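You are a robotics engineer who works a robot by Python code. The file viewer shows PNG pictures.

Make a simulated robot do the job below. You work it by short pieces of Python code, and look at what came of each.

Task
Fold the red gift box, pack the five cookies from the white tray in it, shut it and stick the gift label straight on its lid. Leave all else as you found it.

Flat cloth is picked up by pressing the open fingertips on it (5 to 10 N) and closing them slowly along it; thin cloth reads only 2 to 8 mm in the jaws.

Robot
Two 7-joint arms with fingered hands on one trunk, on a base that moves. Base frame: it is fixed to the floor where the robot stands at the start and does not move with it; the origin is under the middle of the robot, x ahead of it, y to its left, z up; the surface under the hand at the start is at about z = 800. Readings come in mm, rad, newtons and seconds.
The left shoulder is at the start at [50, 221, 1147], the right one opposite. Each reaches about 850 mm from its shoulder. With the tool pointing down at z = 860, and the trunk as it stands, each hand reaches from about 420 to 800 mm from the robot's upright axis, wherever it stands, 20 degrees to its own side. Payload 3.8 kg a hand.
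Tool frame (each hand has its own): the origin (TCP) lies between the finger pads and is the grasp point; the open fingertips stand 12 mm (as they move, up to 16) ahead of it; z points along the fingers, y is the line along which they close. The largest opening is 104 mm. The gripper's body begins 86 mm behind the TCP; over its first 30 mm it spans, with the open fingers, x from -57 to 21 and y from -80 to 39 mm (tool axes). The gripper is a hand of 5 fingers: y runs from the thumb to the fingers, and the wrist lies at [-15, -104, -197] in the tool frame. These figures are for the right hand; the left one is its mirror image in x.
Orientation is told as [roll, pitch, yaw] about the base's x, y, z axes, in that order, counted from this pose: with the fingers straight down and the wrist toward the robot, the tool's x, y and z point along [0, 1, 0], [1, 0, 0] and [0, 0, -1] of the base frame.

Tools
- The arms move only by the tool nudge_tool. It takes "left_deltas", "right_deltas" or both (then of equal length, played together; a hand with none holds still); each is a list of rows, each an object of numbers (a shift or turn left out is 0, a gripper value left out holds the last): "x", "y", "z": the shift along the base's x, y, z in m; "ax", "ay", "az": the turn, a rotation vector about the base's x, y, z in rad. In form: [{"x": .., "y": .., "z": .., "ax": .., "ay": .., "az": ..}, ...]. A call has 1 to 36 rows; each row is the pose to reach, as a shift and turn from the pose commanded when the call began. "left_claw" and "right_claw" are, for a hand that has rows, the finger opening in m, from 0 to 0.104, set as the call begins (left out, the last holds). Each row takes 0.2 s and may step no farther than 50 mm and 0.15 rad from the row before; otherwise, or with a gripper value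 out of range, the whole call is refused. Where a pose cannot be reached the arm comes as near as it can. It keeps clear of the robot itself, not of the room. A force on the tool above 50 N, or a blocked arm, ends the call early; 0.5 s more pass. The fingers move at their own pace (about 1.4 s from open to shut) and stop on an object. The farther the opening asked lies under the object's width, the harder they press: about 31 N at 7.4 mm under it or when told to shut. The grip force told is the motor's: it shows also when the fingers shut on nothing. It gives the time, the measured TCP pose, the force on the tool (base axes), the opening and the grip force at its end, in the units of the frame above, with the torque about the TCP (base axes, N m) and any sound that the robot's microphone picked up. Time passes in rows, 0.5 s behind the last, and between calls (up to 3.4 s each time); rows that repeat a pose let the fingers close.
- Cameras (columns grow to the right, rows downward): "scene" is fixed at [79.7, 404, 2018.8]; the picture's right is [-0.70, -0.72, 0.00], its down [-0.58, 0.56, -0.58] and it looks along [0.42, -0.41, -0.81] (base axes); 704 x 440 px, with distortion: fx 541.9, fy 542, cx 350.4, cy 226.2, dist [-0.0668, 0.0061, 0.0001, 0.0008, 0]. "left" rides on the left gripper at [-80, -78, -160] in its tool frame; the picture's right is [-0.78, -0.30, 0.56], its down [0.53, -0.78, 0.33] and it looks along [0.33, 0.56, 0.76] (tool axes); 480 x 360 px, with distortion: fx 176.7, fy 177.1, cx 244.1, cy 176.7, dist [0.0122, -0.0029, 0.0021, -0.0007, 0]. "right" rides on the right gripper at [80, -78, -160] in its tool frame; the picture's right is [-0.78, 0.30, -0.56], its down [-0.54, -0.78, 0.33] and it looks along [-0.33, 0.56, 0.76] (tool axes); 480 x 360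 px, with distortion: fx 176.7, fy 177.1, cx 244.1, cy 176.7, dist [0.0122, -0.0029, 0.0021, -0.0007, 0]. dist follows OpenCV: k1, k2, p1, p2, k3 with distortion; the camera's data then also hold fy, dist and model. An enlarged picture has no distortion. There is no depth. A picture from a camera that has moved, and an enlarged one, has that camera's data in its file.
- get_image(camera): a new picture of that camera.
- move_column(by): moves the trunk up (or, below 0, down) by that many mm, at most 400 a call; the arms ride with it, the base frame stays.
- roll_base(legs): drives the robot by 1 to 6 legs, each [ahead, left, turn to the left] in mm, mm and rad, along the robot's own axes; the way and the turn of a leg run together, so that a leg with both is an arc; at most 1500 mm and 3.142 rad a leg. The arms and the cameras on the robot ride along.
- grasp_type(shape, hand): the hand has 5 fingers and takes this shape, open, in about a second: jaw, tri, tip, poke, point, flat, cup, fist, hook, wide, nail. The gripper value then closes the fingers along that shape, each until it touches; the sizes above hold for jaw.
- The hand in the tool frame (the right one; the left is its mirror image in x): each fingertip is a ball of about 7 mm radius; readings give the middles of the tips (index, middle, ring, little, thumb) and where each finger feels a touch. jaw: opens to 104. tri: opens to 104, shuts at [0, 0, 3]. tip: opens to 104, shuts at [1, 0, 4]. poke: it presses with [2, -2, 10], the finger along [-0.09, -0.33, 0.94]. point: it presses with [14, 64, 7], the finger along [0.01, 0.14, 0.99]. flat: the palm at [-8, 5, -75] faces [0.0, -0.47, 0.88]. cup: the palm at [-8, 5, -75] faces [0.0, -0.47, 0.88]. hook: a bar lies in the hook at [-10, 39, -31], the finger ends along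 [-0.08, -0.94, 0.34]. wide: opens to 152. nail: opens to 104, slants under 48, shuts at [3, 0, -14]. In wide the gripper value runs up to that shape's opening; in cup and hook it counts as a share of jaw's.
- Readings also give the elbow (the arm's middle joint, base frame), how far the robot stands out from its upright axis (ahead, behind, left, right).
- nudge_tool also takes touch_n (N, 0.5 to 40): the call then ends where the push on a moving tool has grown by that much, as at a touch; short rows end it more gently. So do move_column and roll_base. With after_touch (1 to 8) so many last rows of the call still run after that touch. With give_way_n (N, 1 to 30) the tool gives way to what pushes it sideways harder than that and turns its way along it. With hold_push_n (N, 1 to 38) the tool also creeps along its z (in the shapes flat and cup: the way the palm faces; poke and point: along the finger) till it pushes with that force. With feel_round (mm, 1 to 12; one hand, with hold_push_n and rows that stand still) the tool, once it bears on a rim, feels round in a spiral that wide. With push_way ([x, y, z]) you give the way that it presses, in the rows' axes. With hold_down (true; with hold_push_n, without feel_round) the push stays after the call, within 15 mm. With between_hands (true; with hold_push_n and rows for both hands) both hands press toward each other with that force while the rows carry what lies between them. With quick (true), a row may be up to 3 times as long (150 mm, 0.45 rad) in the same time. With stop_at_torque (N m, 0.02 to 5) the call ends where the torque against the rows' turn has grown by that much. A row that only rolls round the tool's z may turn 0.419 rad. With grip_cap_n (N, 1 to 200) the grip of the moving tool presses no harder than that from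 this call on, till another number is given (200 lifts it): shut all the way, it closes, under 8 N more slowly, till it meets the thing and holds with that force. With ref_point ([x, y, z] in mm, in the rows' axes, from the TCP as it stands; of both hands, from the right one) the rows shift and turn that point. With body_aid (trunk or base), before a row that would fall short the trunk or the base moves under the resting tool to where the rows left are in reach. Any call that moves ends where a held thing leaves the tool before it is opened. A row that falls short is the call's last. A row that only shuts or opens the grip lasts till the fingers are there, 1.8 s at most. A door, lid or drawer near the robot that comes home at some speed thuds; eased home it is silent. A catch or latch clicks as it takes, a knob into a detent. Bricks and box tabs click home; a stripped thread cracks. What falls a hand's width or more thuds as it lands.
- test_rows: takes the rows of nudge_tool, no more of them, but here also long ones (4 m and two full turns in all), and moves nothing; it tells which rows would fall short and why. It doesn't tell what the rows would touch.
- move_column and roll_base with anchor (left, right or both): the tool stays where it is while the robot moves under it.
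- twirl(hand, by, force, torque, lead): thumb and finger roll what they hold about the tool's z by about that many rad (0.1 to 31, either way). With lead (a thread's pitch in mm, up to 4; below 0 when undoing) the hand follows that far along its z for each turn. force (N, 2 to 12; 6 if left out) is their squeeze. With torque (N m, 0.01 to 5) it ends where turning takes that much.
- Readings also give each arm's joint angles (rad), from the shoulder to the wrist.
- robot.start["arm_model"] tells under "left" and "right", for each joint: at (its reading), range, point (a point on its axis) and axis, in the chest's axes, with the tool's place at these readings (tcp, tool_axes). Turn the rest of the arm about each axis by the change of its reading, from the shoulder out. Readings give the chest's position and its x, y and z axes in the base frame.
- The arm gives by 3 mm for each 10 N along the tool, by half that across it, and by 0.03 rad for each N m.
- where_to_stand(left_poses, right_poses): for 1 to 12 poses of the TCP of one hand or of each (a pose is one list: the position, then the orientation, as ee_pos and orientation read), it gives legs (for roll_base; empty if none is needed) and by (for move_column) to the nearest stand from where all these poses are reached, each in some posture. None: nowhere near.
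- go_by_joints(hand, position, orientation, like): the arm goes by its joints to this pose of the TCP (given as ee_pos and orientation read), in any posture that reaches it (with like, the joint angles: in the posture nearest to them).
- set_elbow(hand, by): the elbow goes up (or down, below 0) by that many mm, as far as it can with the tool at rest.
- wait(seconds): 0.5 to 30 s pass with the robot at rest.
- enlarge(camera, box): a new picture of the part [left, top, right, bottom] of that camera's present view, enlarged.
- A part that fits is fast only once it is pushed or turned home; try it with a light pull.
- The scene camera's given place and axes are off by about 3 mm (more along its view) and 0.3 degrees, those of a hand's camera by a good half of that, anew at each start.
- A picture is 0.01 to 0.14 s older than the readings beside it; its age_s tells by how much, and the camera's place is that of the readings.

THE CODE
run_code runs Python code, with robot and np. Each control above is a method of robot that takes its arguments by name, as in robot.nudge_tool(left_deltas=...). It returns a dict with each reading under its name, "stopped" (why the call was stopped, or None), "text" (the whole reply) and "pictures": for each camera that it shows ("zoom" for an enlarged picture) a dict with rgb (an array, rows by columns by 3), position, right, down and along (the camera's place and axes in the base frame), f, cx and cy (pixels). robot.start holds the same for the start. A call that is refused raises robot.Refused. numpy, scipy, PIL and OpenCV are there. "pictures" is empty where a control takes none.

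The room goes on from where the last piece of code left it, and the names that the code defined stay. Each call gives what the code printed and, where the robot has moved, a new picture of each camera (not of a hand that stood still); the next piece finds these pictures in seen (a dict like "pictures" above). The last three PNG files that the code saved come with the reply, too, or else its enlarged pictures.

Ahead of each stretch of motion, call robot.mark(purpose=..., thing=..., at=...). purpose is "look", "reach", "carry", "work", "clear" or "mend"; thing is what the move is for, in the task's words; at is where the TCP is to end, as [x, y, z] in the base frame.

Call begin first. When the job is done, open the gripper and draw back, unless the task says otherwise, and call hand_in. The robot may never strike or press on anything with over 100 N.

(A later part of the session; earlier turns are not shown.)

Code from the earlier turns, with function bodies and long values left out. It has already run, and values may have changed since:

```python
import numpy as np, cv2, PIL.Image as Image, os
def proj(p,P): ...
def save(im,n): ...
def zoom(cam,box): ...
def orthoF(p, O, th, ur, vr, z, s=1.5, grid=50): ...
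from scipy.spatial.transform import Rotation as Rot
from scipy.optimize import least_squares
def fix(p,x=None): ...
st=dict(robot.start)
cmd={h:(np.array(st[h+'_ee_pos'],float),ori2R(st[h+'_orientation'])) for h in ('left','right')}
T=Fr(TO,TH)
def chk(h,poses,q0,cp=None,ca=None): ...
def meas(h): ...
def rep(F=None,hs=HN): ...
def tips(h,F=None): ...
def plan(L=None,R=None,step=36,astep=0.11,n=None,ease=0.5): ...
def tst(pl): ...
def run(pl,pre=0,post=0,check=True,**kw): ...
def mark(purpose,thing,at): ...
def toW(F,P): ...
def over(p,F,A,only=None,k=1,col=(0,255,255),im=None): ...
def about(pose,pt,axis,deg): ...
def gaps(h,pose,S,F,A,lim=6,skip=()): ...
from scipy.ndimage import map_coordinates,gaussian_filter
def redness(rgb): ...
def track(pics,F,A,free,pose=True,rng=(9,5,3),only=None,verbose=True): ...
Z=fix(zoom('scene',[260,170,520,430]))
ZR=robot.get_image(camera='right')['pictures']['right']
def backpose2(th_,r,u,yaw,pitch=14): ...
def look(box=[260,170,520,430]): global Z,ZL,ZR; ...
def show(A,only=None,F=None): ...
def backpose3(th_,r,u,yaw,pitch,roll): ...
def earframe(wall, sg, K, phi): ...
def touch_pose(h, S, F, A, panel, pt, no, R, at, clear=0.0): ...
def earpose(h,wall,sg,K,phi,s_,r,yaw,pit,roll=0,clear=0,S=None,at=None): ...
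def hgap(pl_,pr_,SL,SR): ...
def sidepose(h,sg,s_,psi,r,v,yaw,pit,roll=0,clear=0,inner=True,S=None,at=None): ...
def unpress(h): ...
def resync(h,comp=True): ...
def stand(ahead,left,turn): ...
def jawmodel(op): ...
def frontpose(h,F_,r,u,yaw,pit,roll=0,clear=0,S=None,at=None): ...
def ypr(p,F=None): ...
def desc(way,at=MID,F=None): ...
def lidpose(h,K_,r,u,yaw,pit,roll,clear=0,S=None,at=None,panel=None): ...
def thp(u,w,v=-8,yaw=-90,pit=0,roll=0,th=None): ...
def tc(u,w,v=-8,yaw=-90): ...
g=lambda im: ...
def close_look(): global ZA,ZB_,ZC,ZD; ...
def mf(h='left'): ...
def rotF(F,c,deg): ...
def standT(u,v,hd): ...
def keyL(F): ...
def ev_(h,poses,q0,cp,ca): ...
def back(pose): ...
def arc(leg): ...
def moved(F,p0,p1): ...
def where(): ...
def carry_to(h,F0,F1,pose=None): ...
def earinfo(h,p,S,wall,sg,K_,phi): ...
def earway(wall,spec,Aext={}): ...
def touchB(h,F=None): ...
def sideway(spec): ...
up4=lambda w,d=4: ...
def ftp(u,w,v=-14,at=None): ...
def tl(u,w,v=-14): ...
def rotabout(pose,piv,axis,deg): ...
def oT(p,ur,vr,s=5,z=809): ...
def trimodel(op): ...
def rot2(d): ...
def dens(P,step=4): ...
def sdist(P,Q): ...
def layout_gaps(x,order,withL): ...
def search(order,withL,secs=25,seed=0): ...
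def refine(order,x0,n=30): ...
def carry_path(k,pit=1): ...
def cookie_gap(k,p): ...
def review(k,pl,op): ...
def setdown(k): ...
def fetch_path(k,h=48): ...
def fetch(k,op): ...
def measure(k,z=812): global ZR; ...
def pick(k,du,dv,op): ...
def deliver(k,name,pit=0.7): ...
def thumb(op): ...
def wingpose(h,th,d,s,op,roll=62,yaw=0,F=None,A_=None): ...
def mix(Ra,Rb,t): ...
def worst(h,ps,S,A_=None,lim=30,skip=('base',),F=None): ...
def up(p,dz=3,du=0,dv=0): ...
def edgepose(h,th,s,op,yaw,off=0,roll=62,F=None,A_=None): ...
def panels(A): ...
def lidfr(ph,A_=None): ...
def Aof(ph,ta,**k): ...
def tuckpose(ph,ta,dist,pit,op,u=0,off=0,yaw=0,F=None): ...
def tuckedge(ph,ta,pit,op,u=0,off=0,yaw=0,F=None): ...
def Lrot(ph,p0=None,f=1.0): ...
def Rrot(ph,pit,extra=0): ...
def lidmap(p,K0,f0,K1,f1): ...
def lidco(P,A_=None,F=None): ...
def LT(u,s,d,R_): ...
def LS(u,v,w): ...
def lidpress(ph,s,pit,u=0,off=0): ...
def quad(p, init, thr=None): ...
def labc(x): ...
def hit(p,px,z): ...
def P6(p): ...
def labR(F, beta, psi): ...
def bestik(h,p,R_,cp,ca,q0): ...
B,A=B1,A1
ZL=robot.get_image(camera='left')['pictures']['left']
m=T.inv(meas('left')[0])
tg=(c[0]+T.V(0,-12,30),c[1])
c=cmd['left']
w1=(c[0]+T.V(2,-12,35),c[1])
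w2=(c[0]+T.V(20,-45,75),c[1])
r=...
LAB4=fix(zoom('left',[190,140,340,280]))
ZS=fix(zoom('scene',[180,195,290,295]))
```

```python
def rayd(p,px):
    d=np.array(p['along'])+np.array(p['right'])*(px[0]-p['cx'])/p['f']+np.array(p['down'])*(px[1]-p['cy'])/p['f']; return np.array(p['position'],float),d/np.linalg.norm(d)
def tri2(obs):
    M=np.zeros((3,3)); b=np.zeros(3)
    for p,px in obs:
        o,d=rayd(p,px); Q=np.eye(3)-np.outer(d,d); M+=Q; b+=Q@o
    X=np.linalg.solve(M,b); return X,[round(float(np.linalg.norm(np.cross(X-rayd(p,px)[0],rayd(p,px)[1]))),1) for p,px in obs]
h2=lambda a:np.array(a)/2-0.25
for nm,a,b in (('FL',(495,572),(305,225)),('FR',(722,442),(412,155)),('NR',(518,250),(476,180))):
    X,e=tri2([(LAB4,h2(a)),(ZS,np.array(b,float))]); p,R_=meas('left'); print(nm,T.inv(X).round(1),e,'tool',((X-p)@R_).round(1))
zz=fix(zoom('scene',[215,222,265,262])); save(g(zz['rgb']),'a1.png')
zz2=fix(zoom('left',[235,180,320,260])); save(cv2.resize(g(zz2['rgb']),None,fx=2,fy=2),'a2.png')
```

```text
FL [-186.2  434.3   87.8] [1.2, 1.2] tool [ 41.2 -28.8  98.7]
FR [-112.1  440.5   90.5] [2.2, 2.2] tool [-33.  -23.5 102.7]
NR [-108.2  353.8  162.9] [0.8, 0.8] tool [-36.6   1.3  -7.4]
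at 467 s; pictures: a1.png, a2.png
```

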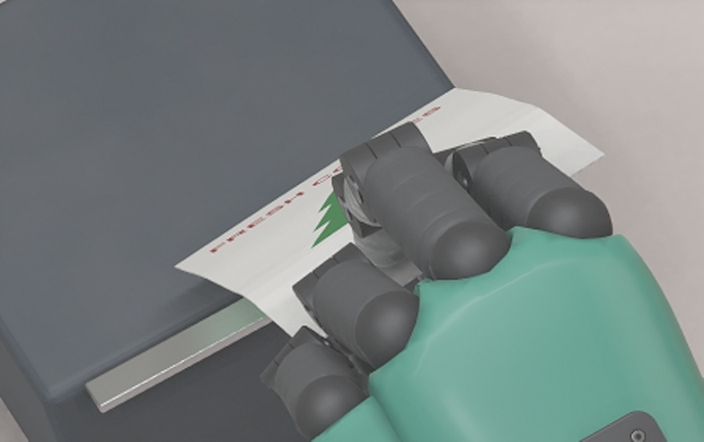

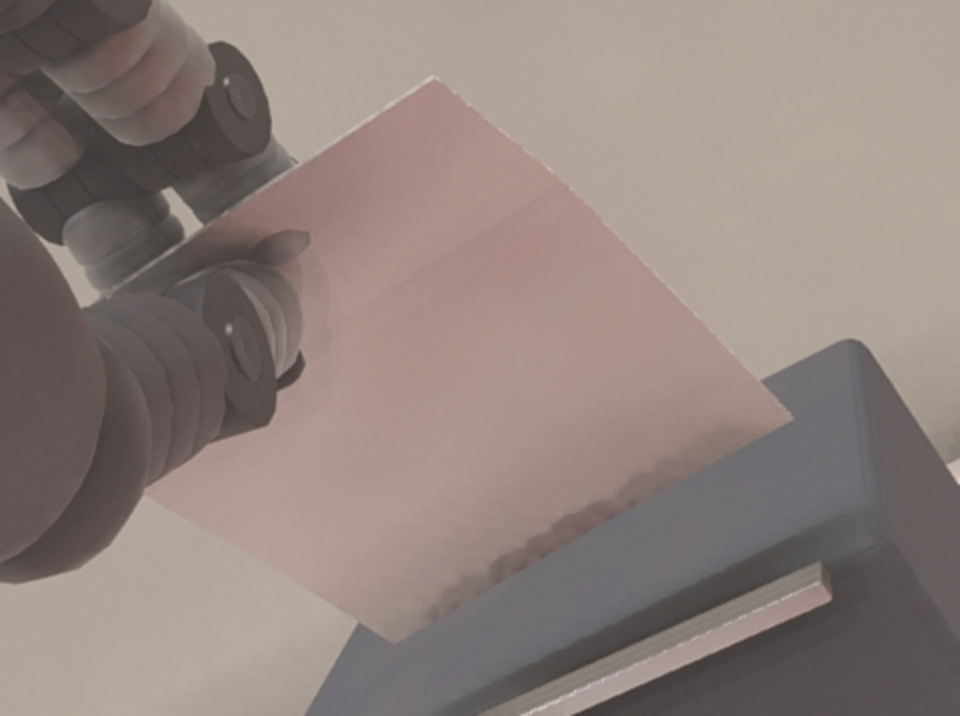

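```python
X,e=tri2([(zz2,h2((560,182))),(zz,np.array((535,105.)))]); p,R_=meas('left'); print('kink',((X-p)@R_).round(1),e)
NS=4; LL=115.; LW=76.2
def labpts(x,pose):
    # x: near edge centre (3, tool), yaw about tool y, roll about tool z, strip angles (deg, toward -y)
    Rl=Rot.from_euler('yz',np.radians(x[3:5])).as_matrix(); c=np.array(x[:3],float); ex=Rl[:,0]; rows=[c]
    for a in x[5:]:
        a=np.radians(a); c=c+LL/len(x[5:])*(Rl@np.array([0,-np.sin(a),np.cos(a)])); rows.append(c)
    rows=np.array(rows); w=lambda P:pose[0]+P@pose[1].T
    return w(rows+ex*LW/2),w(rows-ex*LW/2)   # left side, right side (left hand: +x = left)
def dline(q,poly):
    d=[]
    for a,b in zip(poly[:-1],poly[1:]):
        t=np.clip((q-a)@(b-a)/((b-a)@(b-a)),0,1); n=np.array([-(b-a)[1],(b-a)[0]])/np.linalg.norm(b-a); d.append((np.linalg.norm(q-a-t*(b-a)),(q-a)@n))
    return min(d)[1]
pH=meas('left')
obsL={'NR':h2((435,76)),'FR':h2((794,418)),'FL':h2((396,643))}
edgeR=[h2(a) for a in ((500,132),(560,181),(620,243),(700,324))]; edgeL=[h2(a) for a in ((146,493),(250,555),(330,603))]; edgeN=[h2(a) for a in ((300,163),(220,214),(130,277))]
obsS={'NR':(604,154),'FR':(456,88),'FL':(175,267)}
for ns in (3,4,5):
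    def f(x):
        Lp,Rp=labpts(x[:5+ns],pH); r=[]; k=200/zz2['f']; C={'NR':Rp[0],'FR':Rp[-1],'FL':Lp[-1]}
        for n in obsL: r+=list((proj(zz2,C[n][None])[0]-obsL[n])*k*2)
        r+=[dline(q,proj(zz2,Rp))*k*2 for q in edgeR]+[dline(q,proj(zz2,Lp))*k*2 for q in edgeL]+[dline(q,proj(zz2,np.array([Rp[0],Lp[0]])))*k*2 for q in edgeN]
        for n in obsS: r+=list(((proj(zz,C[n][None])[0]-obsS[n])*1300/zz['f']-x[5+ns:]))
        r+=[(x[1]-1)*0.3]+list(np.diff(x[5:5+ns],2)*0.03)+list(x[5+ns:]*0.2)
        return np.array(r)
    so=least_squares(f,np.r_[0,1,-7,0,0,np.linspace(5,20,ns),0,0]); print(ns,so.x.round(1),round(so.cost,2))
    if ns==NS: XL=so.x[:5+ns]
Lp,Rp=labpts(XL,pH); e=Rp[-1]-Lp[-1]; print(T.inv((Lp[-1]+Rp[-1])/2),np.degrees(np.arctan2(e@T.ev,e@T.eu)),np.degrees(np.arcsin(e[2]/LW)))
```

```text
kink [-35.   -1.   30.9] [0.8, 0.8]
3 [ 1.2  0.7 -6.8  2.1 -3.6  5.3 17.  17.  -1.3 -3.3] 1.43
4 [ 1.3  0.8 -6.6  2.1 -3.5  3.8 13.9 18.4 16.5 -1.4 -3.4] 1.61
5 [ 1.1  0.6 -6.9  2.1 -3.6  4.8  9.4 17.1 17.3 16.8 -1.3 -3.3] 1.62
[-148.77234221  441.28941707   87.96665096] 3.6080612026300836 2.1324551452793035
at 467 s; pictures: none, as the robot has not moved
```

```python
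XL=np.array([1.2,0.7,-6.8,2.1,-3.6,5.3,17,17.])
Rl=Rot.from_euler('yz',np.radians(XL[3:5])).as_matrix()
def handR(beta,XL=None):
    XL_=globals()['XL'] if XL is None else XL
    return B.R(0,90-beta,0)@Rot.from_euler('yz',np.radians(XL_[3:5])).as_matrix().T
def farmid(pose,XL_=None):
    Lp,Rp=labpts(XL if XL_ is None else XL_,pose); return (Lp[-1]+Rp[-1])/2
Rh_=handR(25); off=farmid((np.zeros(3),Rh_)); hov=(B.P(0,59,86+20)-off,Rh_); print(B.inv(hov[0]),ypr(hov))
cL=cmd['left']; cR=cmd['right']
wL=[(T.P(-60,285,180),mix(cL[1],Rh_,0.25)),(B.P(-130,20,196),mix(cL[1],Rh_,0.7)),(hov[0]+B.V(-25,0,12),Rh_),hov]
Rw=B.pose(100,48,150,80,0,0)
wR=[(B.P(120,0,172),mix(cR[1],Rw[1],0.55)),Rw]
pl=plan(L=wL,R=wR,step=30); print(len(pl['left']),tst(pl))
print(min(hgap(a,b,trimodel(2),trimodel(36)) for a,b in zip(pl['left'],pl['right'])),[round(B.inv(farmid(p))[2]) for p in pl['left']])
chk('left',pl['left'][::4]+pl['left'][-1:],np.array(st['left_joint angles'])); chk('right',[Rw,B.pose(0,42,98,85,0,0),B.pose(0,-35,95,85,0,0)],np.array(st['right_joint angles']))
low=(B.P(0,-44,112),Rh_); print(hgap(low,B.pose(0,42,98,85,0,0),trimodel(2),trimodel(36)),tst({'left':[hov,low]}))
```

```text
[  1.40208111 -25.2779191  173.08477821] [-9. 65.  6.]
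19 every row is in reach
(69.0, 'i0', 'i2') [92, 96, 101, 105, 109, 112, 116, 119, 122, 124, 126, 128, 128, 127, 125, 122, 119, 113, 106]
   l [ 0.26  0.64  0.17  1.52 -0.75 -0.04  1.35] err 0.0 elbow [209. 176. 923.] wrist [532. 127. 959.]
   l [ 0.06  0.59  0.16  1.89 -0.63 -0.28  1.18] err 0.0 elbow [161. 181. 908.] wrist [463.  67. 974.]
   l [-0.17  0.47  0.08  2.28 -0.81 -0.51  1.15] err 0.0 elbow [ 93. 174. 894.] wrist [357.  -2. 984.]
   l [-0.22  0.49 -0.29  2.47 -1.16 -0.84  1.22] err 0.0 elbow [ 77. 174. 894.] wrist [264. -81. 987.]
   l [-0.03  0.3  -0.68  2.33 -1.42 -1.02  1.15] err 0.0 elbow [ 93. 104. 866.] wrist [ 222. -178.  975.]
   l [ 0.08  0.3  -0.79  2.22 -1.44 -1.12  1.19] err 0.0 elbow [120.  90. 864.] wrist [ 221. -208.  962.]
   r [ 1.48  0.19 -1.11  0.95  1.7  -1.45 -1.06] err 0.0 elbow [ 189. -514. 1096.] wrist [ 507. -447. 1147.]
   r [ 1.45  0.02 -1.26  0.9   1.74 -1.3  -1.07] err 0.0 elbow [ 206. -466. 1084.] wrist [ 513. -347. 1095.]
   r [ 1.37  0.29 -1.29  1.43  1.68 -1.23 -0.81] err 0.0 elbow [ 168. -534. 1063.] wrist [ 436. -345. 1092.]
(60.2, 'i0', 't1') every row is in reach
at 467 s; pictures: scene
```

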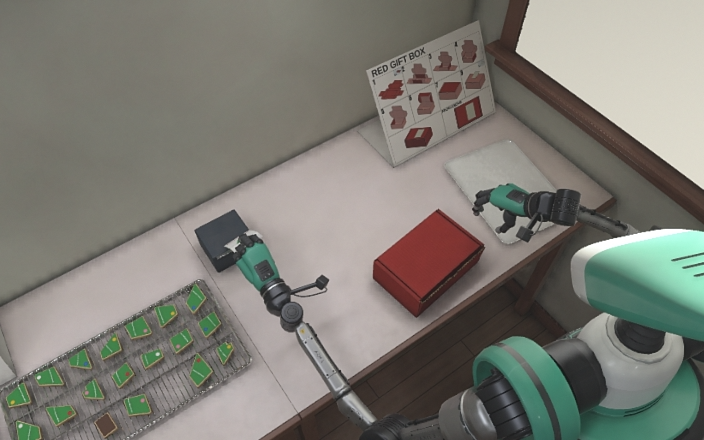

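```python
mark('carry','gift label',hov[0])
r=run(pl,post=2,right_claw=0.036); rep(B); print(touchB('left'),st['stands out'],T.inv(st['left_elbow']))
look([340,170,510,335]); B1,A1=track([Z,ZR,ZL],B,dict(A),['K','lid','F'])
def drawlab(p,XL_,k=1,im=None,pose=None):
    Lp,Rp=labpts(XL_,pose or meas('left')); P=np.r_[Lp,Rp[::-1]]; im=cv2.resize(g(p['rgb']),None,fx=k,fy=k,interpolation=cv2.INTER_CUBIC) if im is None else im
    cv2.polylines(im,[(((proj(p,P)+.5)*k-.5)*16).round().astype(np.int32)],True,(0,255,0),1,cv2.LINE_AA,4); return im
def zoomat(cam,P,mg=14):
    full=robot.get_image(camera=cam)['pictures'][cam]; uv=proj(fix(full) if cam=='scene' else full,P); lo=uv.min(0)-mg; hi=uv.max(0)+mg; H_,W_=full['rgb'].shape[:2]
    return fix(zoom(cam,[int(max(0,lo[0])),int(max(0,lo[1])),int(min(W_,hi[0])),int(min(H_,hi[1]))]))
Lp,Rp=labpts(XL,meas('left')); P=np.r_[Lp,Rp]
zr=zoomat('right',P); zl=zoomat('left',P); zs=zoomat('scene',P,10)
save(drawlab(zr,XL,2),'a1.png'); save(drawlab(zl,XL,2),'a2.png'); save(drawlab(zs,XL,1),'a3.png')
```

```text
t 470.9 stopped: None
  left uvw [  3.5 -25.9 170.9] ypr [-8.3 65.   5.3] err [-0.7 -2.  -2.2] F [-0.2  0.7  0.2] M [0.0, 0.0, -0.01] w 0.1 8.1 q [ 0.01  0.22 -0.74  2.22 -1.5  -1.03  1.19]
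  right uvw [ 98.4  47.6 150.6] ypr [80.3  0.1  0.3] err [-0.4  1.6  0.6] F [-0.3 -0.1  0.6] M [0.0, -0.03, 0.0] w 37.4 0.2 q [ 1.36  0.12 -0.83  0.95  1.44 -1.58 -1.06]
  | left_mean force: [0.07, -0.78, -0.11]
  | left_touch: [[-9.5, -1.1, 2.1], [9.7, -1.7, 3.9], -, -, [0.9, -2.0, 3.3]]
  | right_mean force: [-0.1, -0.61, -0.08]
[[12.9, -25.0, 168.6], [-6.2, -22.5, 168.1], [2.6, -23.7, 167.7]] [664.0, 375.0, 342.0, 321.0] [ -30.91310079 -299.88553214   61.1       ]
shift [ 1.8 -3.6  0.3] {'K': 89.0, 'lid': 90.2, 'F': 87.3} n 415 med 1.05
at 471 s; pictures: scene, right, left, a1.png, a2.png, a3.png
```

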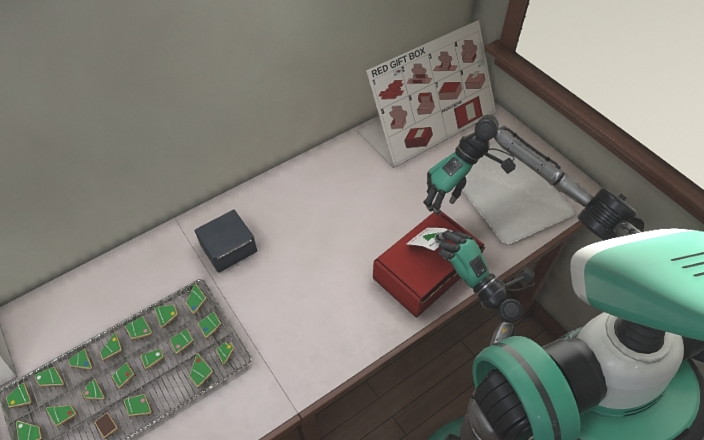

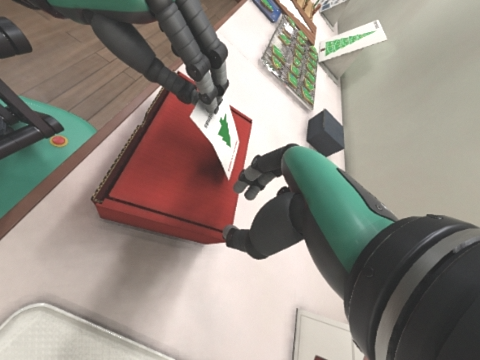

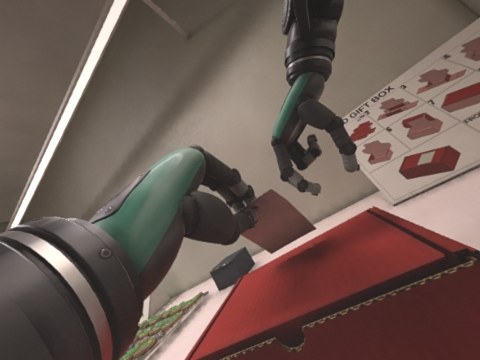

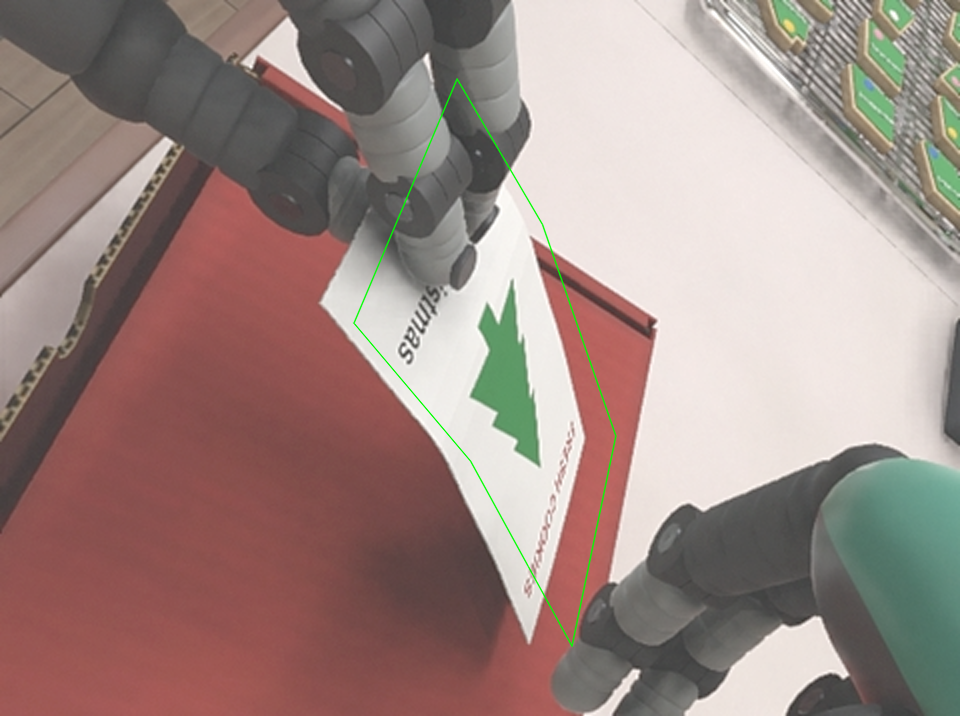

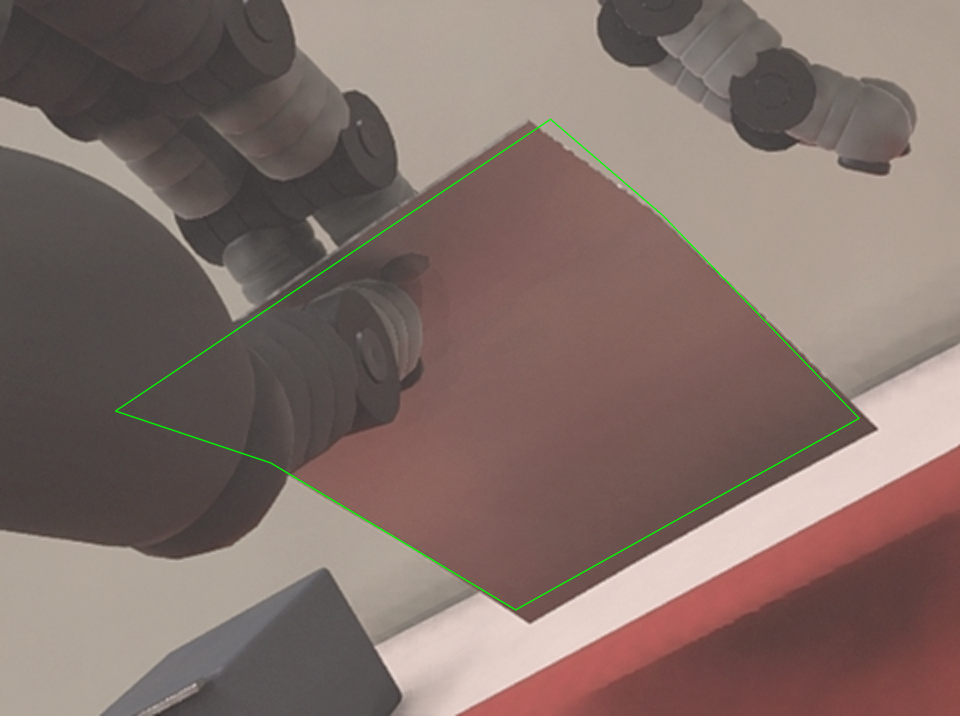

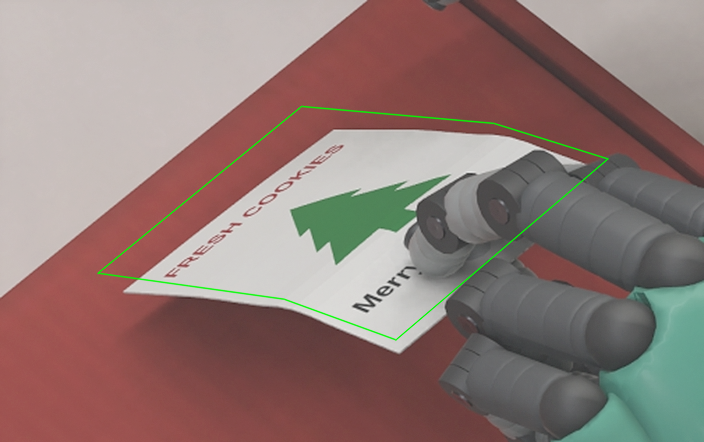

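```python
zrb=zoomat('right',np.concatenate([toW(B,panels(A)[k]) for k in ('lid','Sl','Sr','F')]),8)
for nm,pp in (('scene',[Z]),('right',[ZR]),('both',[Z,ZR])):
    print(nm,end=' '); Bx,Ax=track(pp,B,dict(A),['F'] if nm!='both' else ['K','lid','F'])
    if nm=='scene': Bs=Bx
    if nm=='right': Br=Bx
def labB(x):
    # x: far edge centre u,v,w ; yaw, roll ; slopes far->near (deg)
    Rl_=Rot.from_euler('yz',np.radians([-x[4],x[3]])).as_matrix(); c=np.array(x[:3],float); rows=[c]
    for a in np.radians(x[5:8]): c=c+LL/3*(Rl_@np.array([0,-np.cos(a),np.sin(a)])); rows.append(c)
    rows=np.array(rows); return rows-Rl_[:,0]*LW/2,rows+Rl_[:,0]*LW/2   # left, right; index 0 = far
def fitlab(views,x0,prior=None):
    def f(x):
        Lp,Rp=labB(x); C={'FL':Lp[0],'FR':Rp[0],'NL':Lp[3],'NR':Rp[3],'KL':Lp[2],'KR':Rp[2]}; r=[]
        for p,F_,obs,eL,eR in views:
            k=np.linalg.norm(toW(F_,Lp[1])-p['position'])/p['f']
            for n,q in obs.items(): r+=list((proj(p,toW(F_,C[n])[None])[0]-q)*k*(0.4 if n[0]=='K' else 1))
            r+=[dline(q,proj(p,toW(F_,Lp)))*k*.7 for q in eL]+[dline(q,proj(p,toW(F_,Rp)))*k*.7 for q in eR]
        if prior: r+=prior(x)
        return np.array(r)
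    so=least_squares(f,x0); print(so.x.round(1),'res',np.abs(so.fun).max().round(1),round(so.cost,1)); return so.x
oR={'FR':h2((529,644)),'FL':h2((585,438)),'NR':h2((319,303)),'KR':h2((437,440))}
oS={'FL':np.array((124,291.)),'FR':np.array((334,130.)),'NL':np.array((400,351.)),'KL':np.array((288,306.)),'KR':np.array((510,136.))}
x0=[0,52,104,0,0,42,42,30]
for Fa,Fb in ((Br,Bs),(B,B)):
    XB=fitlab([(zr,Fa,oR,[h2((540,258)),h2((508,190))],[h2((483,540))]),(zs,Fb,oS,[np.array((200,297.))],[np.array((420,130.))])],x0)
save(over(zrb,Br,A,k=2,only=('lid','S','F')),'o1.png'); save(over(Z,Bs,A,k=1.5,only=('lid','S','F')),'o2.png')
```

```text
scene shift [-0.2  0.3 -0.1] {'F': 84.1} n 153 med 0.13
right shift [ 2.3 -3.8  0.4] {'F': 99.9} n 150 med 0.37
both shift [ 1.4 -3.9  0.4] {'K': 88.7, 'lid': 89.1, 'F': 87.1} n 285 med 1.0
[  4.5  51.2 100.8  -1.5   1.1  46.8  47.3  28.8] res 1.7 9.2
[ 5.2 50.  99.4 -2.5  0.3 47.3 44.1 30.1] res 1.1 2.6
at 471 s; pictures: o1.png, o2.png
```

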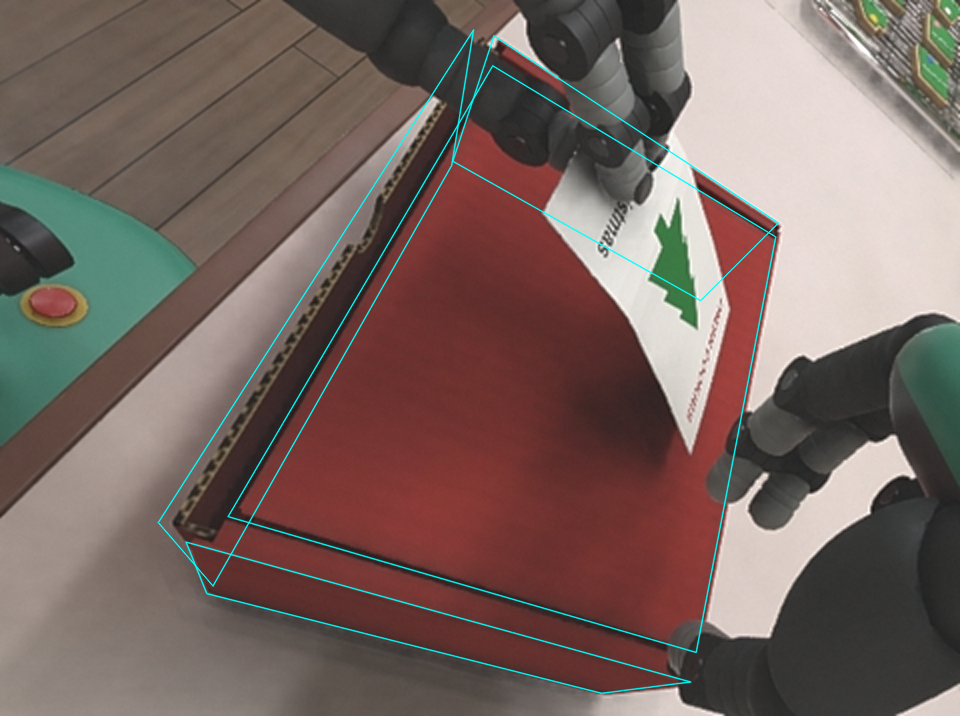

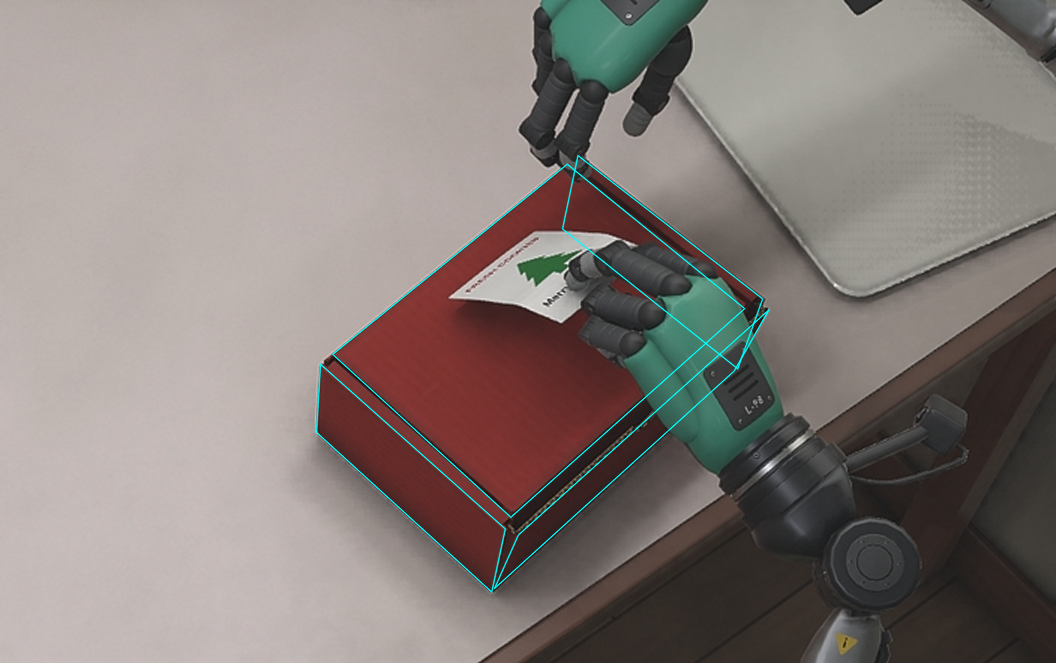

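```python
XB=np.array([5.0,50.3,99.8,-2.2,0.5,47.2,45,29.7])
c=cmd['left']; pv=B.P(*XB[:3]); q=about(c,pv,(0,0,1),2.2); tg=(q[0]+B.V(-5.0,8.7,-8),q[1])
mark('carry','gift label',tg[0])
r=run(plan(L=[tg],n=4),post=1); rep(B,['left'])
XB0=np.array([0,59,92,0,0.5,47.2,45,29.7]); P=toW(B,np.concatenate(labB(XB0)))
zr=zoomat('right',P); zs=zoomat('scene',P,10)
def drawB(p,x,k=1,F=None):
    Lp,Rp=labB(x); P=toW(F or B,np.r_[Lp,Rp[::-1]]); im=cv2.resize(g(p['rgb']),None,fx=k,fy=k,interpolation=cv2.INTER_CUBIC)
    cv2.polylines(im,[(((proj(p,P)+.5)*k-.5)*16).round().astype(np.int32)],True,(0,255,0),1,cv2.LINE_AA,4); return im
def autofit(views,x0,prior=None,rng=(5,2.5,1.5),verbose=True):
    # fit the label's outline to white/red edges
    x=np.array(x0,float); pre=[]
    for p,F_ in views:
        im=gaussian_filter(p['rgb'].astype(float),(1,1,0)); pre.append((im.min(2),redness(im)))
    def segs(x):
        Lp,Rp=labB(x); P=np.r_[Lp,Rp[::-1]]; return P,np.roll(P,-1,0)
    for mm in rng:
        a,b=segs(x); M=[]
        for (p,F_),(mn,rd) in zip(views,pre):
            cen=proj(p,toW(F_,a.mean(0))[None])[0]; H_,W_=mn.shape; wh=np.percentile(mn,97)
            for i in range(len(a)):
                n=int(np.linalg.norm(b[i]-a[i])/4); fr=(np.arange(n)+.5)/n; X=toW(F_,a[i]+(b[i]-a[i])*fr[:,None]); uv=proj(p,X); t=uv[-1]-uv[0]; t/=np.linalg.norm(t); nr=np.array([-t[1],t[0]])
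                if (uv.mean(0)-cen)@nr<0: nr=-nr
                for j in range(n):
                    sc=p['f']/((X[j]-p['position'])@p['along']); sx=np.arange(-mm*sc-3,mm*sc+3,.25); q=uv[j]+nr*sx[:,None]
                    if q.min()<1 or q[:,0].max()>W_-2 or q[:,1].max()>H_-2: continue
                    v=map_coordinates(mn,[q[:,1],q[:,0]],order=1); r_=map_coordinates(rd,[q[:,1],q[:,0]],order=1); gr=-np.gradient(v,.25); m=np.argmax(gr)
                    if 10<m<len(sx)-11 and r_[min(m+12,len(sx)-1)]>0.3 and v[max(m-12,0)]>0.55*wh: M.append((p,F_,i,fr[j],q[m],nr,sc))
        def f(x):
            a,b=segs(x); r=[((proj(p,toW(F_,a[i]+(b[i]-a[i])*t)[None])[0]-q)@nr)/sc for p,F_,i,t,q,nr,sc in M]
            return np.r_[r,(x-x0)*0.02,prior(x) if prior else []]
        so=least_squares(f,x,loss='cauchy',f_scale=0.7,max_nfev=25); x=so.x
    if verbose: print(x.round(1),'n',len(M),'med',np.median(np.abs(so.fun[:len(M)])).round(2))
    return x
XB=autofit([(zr,B),(zs,B)],XB0)
save(drawB(zr,XB,2),'a1.png'); save(drawB(zs,XB,1),'a3.png')
```

```text
t 472.2 stopped: None
  left uvw [  0.3 -17.4 163.9] ypr [-6.1 64.9  5.2] err [-0.7 -0.9 -1.2] F [-0.3  0.7 -0.6] M [0.0, -0.02, 0.0] w 0.1 7.8 q [ 0.02  0.2  -0.73  2.17 -1.52 -1.05  1.21]
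  | left_touch: [[-8.7, -0.9, 3.5], [8.1, -1.8, 4.3], -, -, [0.5, -1.8, 3.6]]
[-2.2 60.  89.   1.   0.1 47.6 44.7 31.5] n 123 med 0.13
at 472 s; pictures: scene, left, a1.png, a3.png
```

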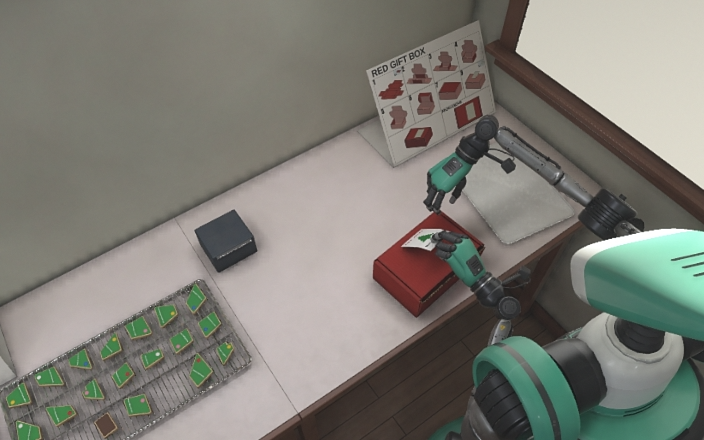

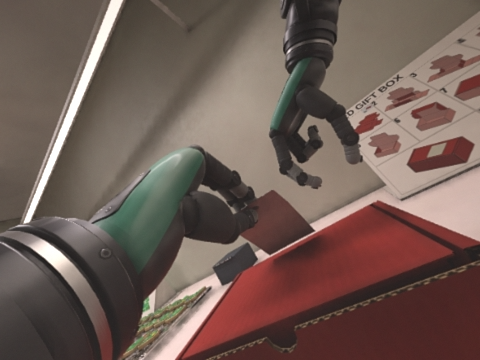

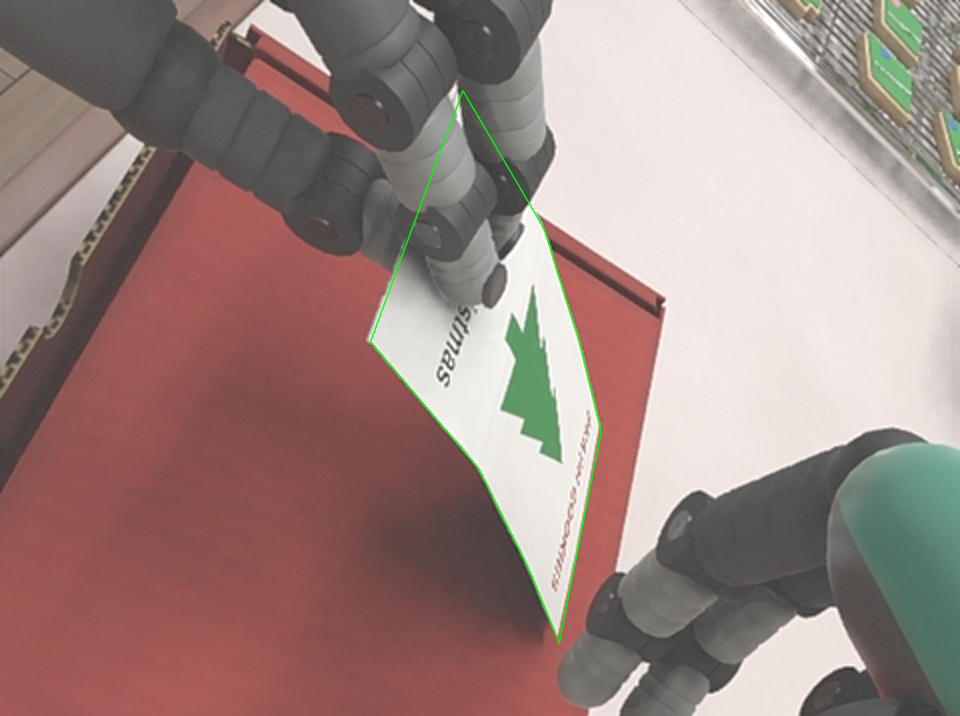

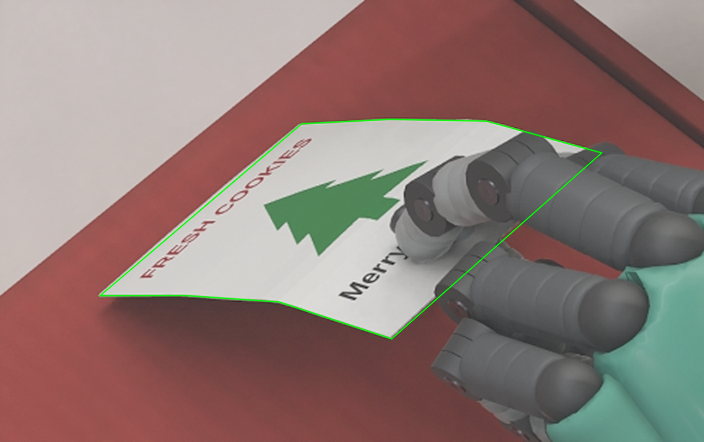

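```python
def gripoff(x):
    a=np.radians(x[5:8]); l=np.array([38.3,38.3,28.5]); return float(l@np.cos(a)),float(l@np.sin(a))
h0,v0=gripoff(XB); print(h0,v0)
c=cmd['left']; pv=B.P(*XB[:3]); q=about(c,pv,(0,0,1),-0.9); base0=(q[0]+B.V(2.0,-1.0,86.3-XB[2]),q[1])
def lay(h,v): return (base0[0]+B.V(0,-(h-h0),v-v0),base0[1])
wL=[base0,lay(84.5,61),lay(90.5,52.5),lay(96,41)]
pl=plan(L=wL,step=6,ease=0.4); print(len(pl['left']))
mark('carry','gift label',wL[-1][0])
r=run(pl); rep(B,['left']); print(touchB('left'))
XB0=np.array([0,59,86.5,0,0,15,25,27]); P=toW(B,np.concatenate(labB(XB0)))
zr=zoomat('right',P); zs=zoomat('scene',P,10)
XB=autofit([(zr,B),(zs,B)],XB0,rng=(8,4,2,1.5))
save(drawB(zr,XB,2),'a1.png'); save(drawB(zs,XB,1),'a3.png')
```

```text
77.33690044500591 70.13282898244682
8
t 474.1 stopped: None
  left uvw [  2.1 -36.8 131.7] ypr [-6.9 65.   5.2] err [-0.5 -2.  -1.6] F [-0.   0.1 -0.4] M [-0.02, 0.01, 0.01] w 0.1 8.1 q [-0.03  0.24 -0.77  2.13 -1.61 -1.08  1.33]
  | left_touch: [[-9.3, -0.7, 3.6], [8.4, -2.2, 4.0], -, -, [-0.1, -2.0, 3.0]]
[[11.4, -34.2, 129.2], [-6.3, -33.8, 128.3], [2.1, -34.9, 128.6]]
[-1.5 56.9 84.8  1.4  0.8 18.1 26.1 32.4] n 121 med 0.21
at 474 s; pictures: scene, left, a1.png, a3.png
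```

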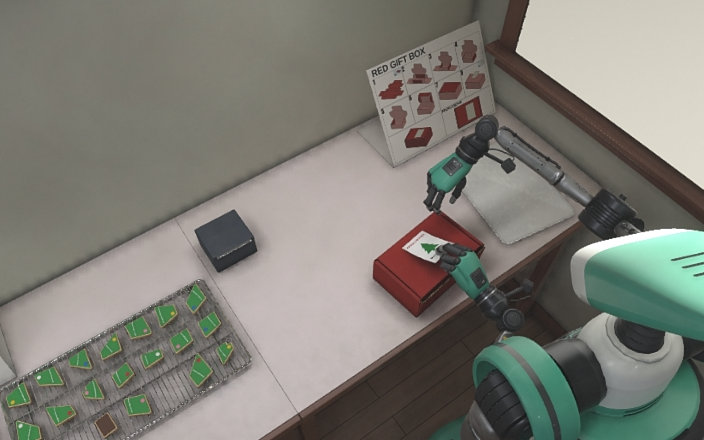

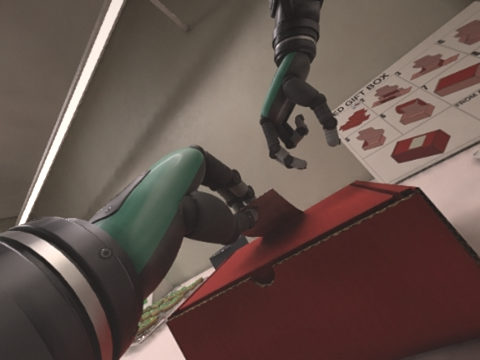

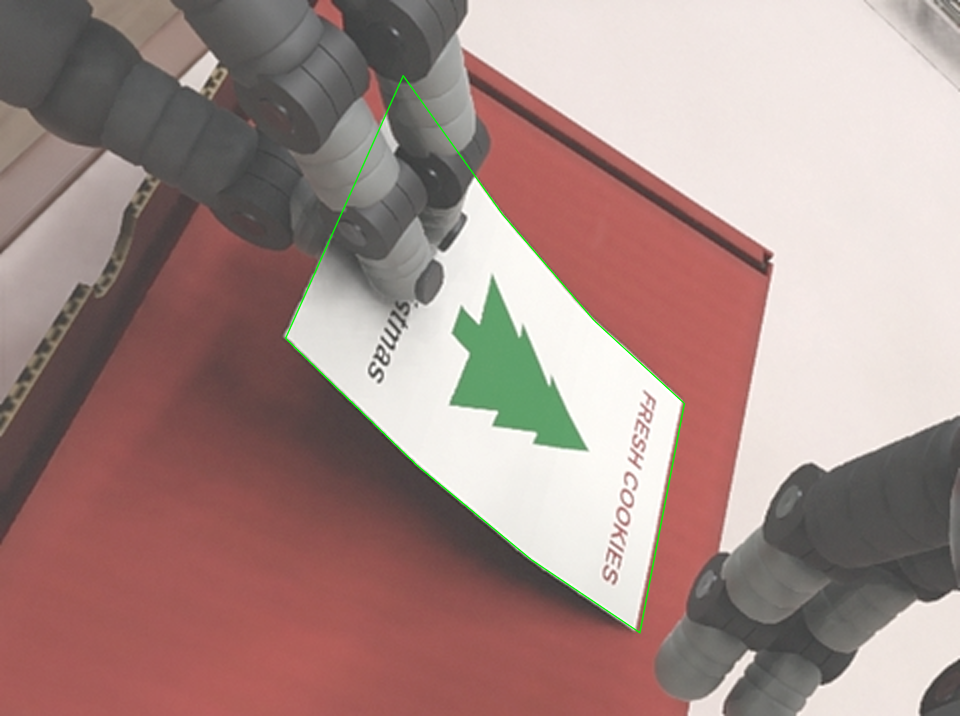

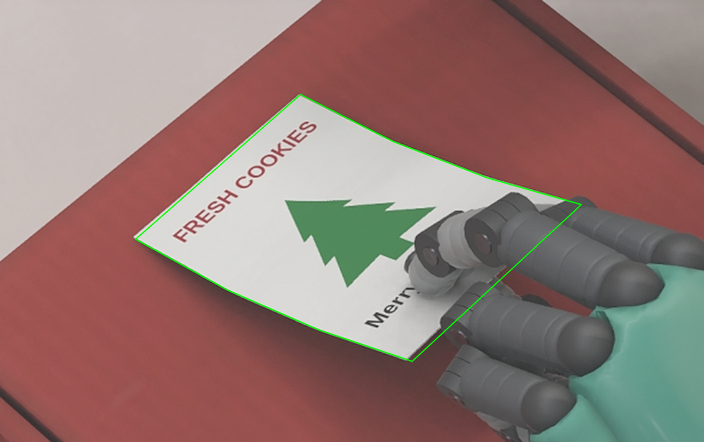

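```python
def edgefit(p,a,b,z,kind,mm=4,n=40):
    # a,b: B-frame (u,v) ends of a line on the plane w=z; returns offset at the middle and angle
    im=gaussian_filter(p['rgb'].astype(float),(0.8,0.8,0)); rd=redness(im); a=np.array(a,float); b=np.array(b,float); t=(b-a)/np.linalg.norm(b-a); nr=np.array([-t[1],t[0]]); out=[]
    ch=im[...,1] if kind=='g' else im[...,0]
    for f in np.linspace(0,1,n):
        sx=np.arange(-mm,mm,.05); q=a+(b-a)*f+nr*sx[:,None]; zz_=z(q[:,1]) if callable(z) else np.full(len(q),z); uv=proj(p,toW(B,np.c_[q,zz_]))
        if uv.min()<2 or uv[:,0].max()>rd.shape[1]-3 or uv[:,1].max()>rd.shape[0]-3: continue
        v=map_coordinates(ch,[uv[:,1],uv[:,0]],order=3); gr=np.abs(gaussian_filter(np.gradient(v),4)); m=np.argmax(gr)
        if 8<m<len(sx)-9: out.append(((f-.5)*np.linalg.norm(b-a),sx[m]))
    o=np.array(out); so=least_squares(lambda x:x[0]+x[1]*o[:,0]-o[:,1],[0,0],loss='cauchy',f_scale=.2)
    return round(so.x[0],1),round(np.degrees(np.arctan(so.x[1])),2),len(o),round(float(np.median(np.abs(so.fun))),2)
lidw=lambda v:86.7-(77.4-v)*0.036
zsb=zoomat('scene',toW(B,panels(A)['lid']),6); zrb=zoomat('right',toW(B,panels(A)['lid']),8)
for nm,p in (('scene',zsb),('right',zrb)):
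    print(nm,'back',edgefit(p,(-95,78),(45,78),86.5,'g',mm=7),'label far',edgefit(p,(-34,57),(31,57),86.3,'g',mm=6),'front',edgefit(p,(-100,-73),(-30,-73),81.5,'r',mm=6) if nm=='scene' else edgefit(p,(-20,-73),(100,-73),81.5,'r',mm=7))
print('lid left',edgefit(zsb,(-108,-60),(-108,65),lidw,'r',mm=3))
save(g(orthoF(zsb,B.P(0,0),B.th,(-130,130),(-100,95),886,s=3.5,grid=25)),'a1.png'); save(g(orthoF(zrb,B.P(0,0),B.th,(-130,130),(-100,95),886,s=3.5,grid=25)),'a2.png')
```

```text
scene back (np.float64(-0.3), np.float64(-0.07), 40, 0.02) label far (np.float64(0.2), np.float64(1.3), 40, 0.04) front (np.float64(1.4), np.float64(0.03), 40, 0.03)
right back (np.float64(-3.1), np.float64(0.18), 38, 0.06) label far (np.float64(-2.0), np.float64(1.5), 40, 0.05) front (np.float64(-1.7), np.float64(0.12), 40, 0.02)
lid left (np.float64(1.8), np.float64(0.83), 35, 0.02)
at 474 s; pictures: a1.png, a2.png
```

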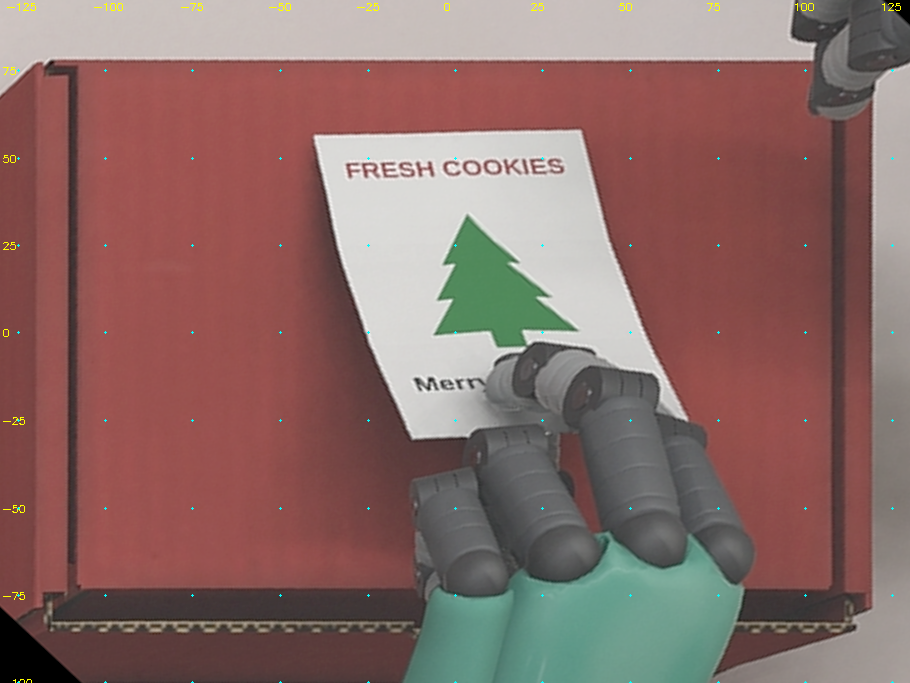

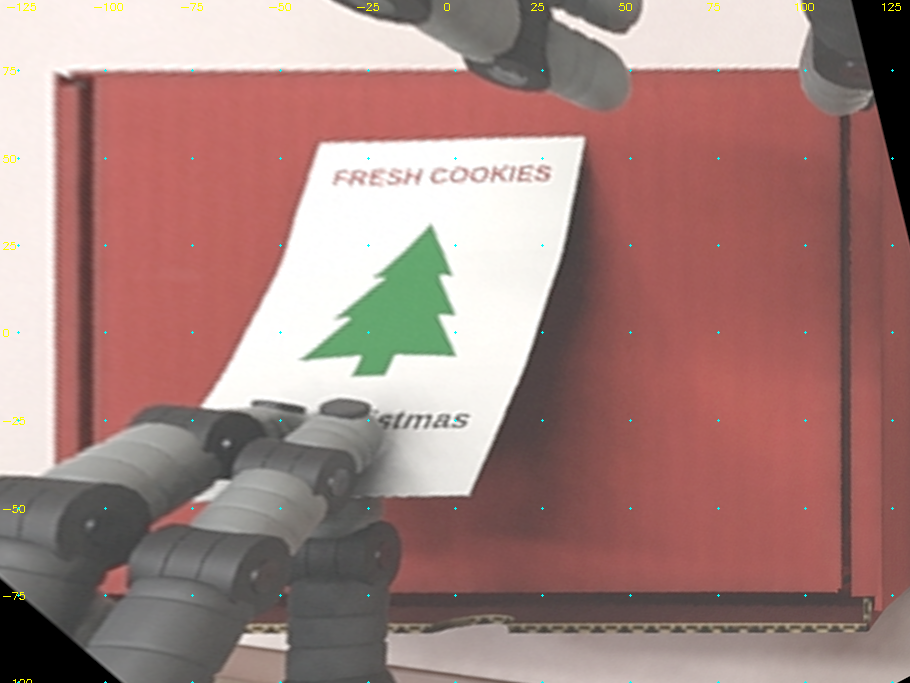

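```python
h1,v1=gripoff(XB); print(h1,v1)
c=cmd['left']; pv=B.P(-1.5,57,86); q=about(c,pv,(0,0,1),-1.3); tg=(q[0]+B.V(1.8,2.6-(100.2-h1),29-v1),q[1])
Rp_=B.pose(1,40,112,86,0,0)
pl=plan(L=[tg],R=[(B.P(45,44,138),mix(cmd['right'][1],Rp_[1],0.6)),Rp_],step=20); print(len(pl['left']),min(hgap(a,b,trimodel(2),trimodel(36)) for a,b in zip(pl['left'],pl['right'])),gaps('left',tg,trimodel(2),B,A,lim=20))
mark('work','gift label',Rp_[0])
r=run(pl); rep(B); print(tips('right')[[0,1,4]])
zsb=zoomat('scene',toW(B,panels(A)['lid']),6); zrb=zoomat('right',toW(B,panels(A)['lid']),8)
print('back',edgefit(zsb,(-95,78),(-20,78),86.5,'g',mm=7),'label far',edgefit(zsb,(-35,59),(-15,59),86.3,'g',mm=6,n=20))
save(g(orthoF(zsb,B.P(0,0),B.th,(-130,130),(-100,95),886,s=3.5,grid=25)),'a1.png'); save(g(orthoF(zrb,B.P(0,0),B.th,(-130,130),(-100,95),886,s=3.5,grid=25)),'a2.png')
```

```text
94.87668408161882 44.006684789172304
7 (51.1, 'm0', 'i1') {'lid': ('t1', 14.7), 'F': ('t2', 15.7), 'tuck': ('t1', 15.4)}
t 475.9 stopped: None
  left uvw [  1.3 -39.3 117.3] ypr [-7.7 65.   5.2] err [-0.3 -1.6 -1. ] F [ 0.  -0.1 -0.2] M [0.03, 0.02, 0.05] w 0.1 8.6 q [-0.04  0.27 -0.78  2.11 -1.62 -1.08  1.39]
  right uvw [  0.6  39.2 109.9] ypr [86.   0.2  0.1] err [-0.8  0.4 -2.1] F [ 0.3  0.5 -1. ] M [0.02, 0.0, -0.02] w 37.4 0.2 q [ 1.32 -0.04 -0.94  0.92  1.43 -1.48 -1.06]
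  | left_touch: [[-8.8, -1.4, 3.9], [9.6, -2.0, 3.9], -, -, [-0.2, -1.5, 2.7]]
[[-24.7  32.2 106.3]
 [-23.8  49.8 106.5]
 [ 26.5  37.  107.6]]
back (np.float64(-0.2), np.float64(-0.07), 37, 0.02) label far (np.float64(-2.6), np.float64(-16.15), 17, 2.55)
at 476 s; pictures: scene, right, left, a1.png, a2.png
```

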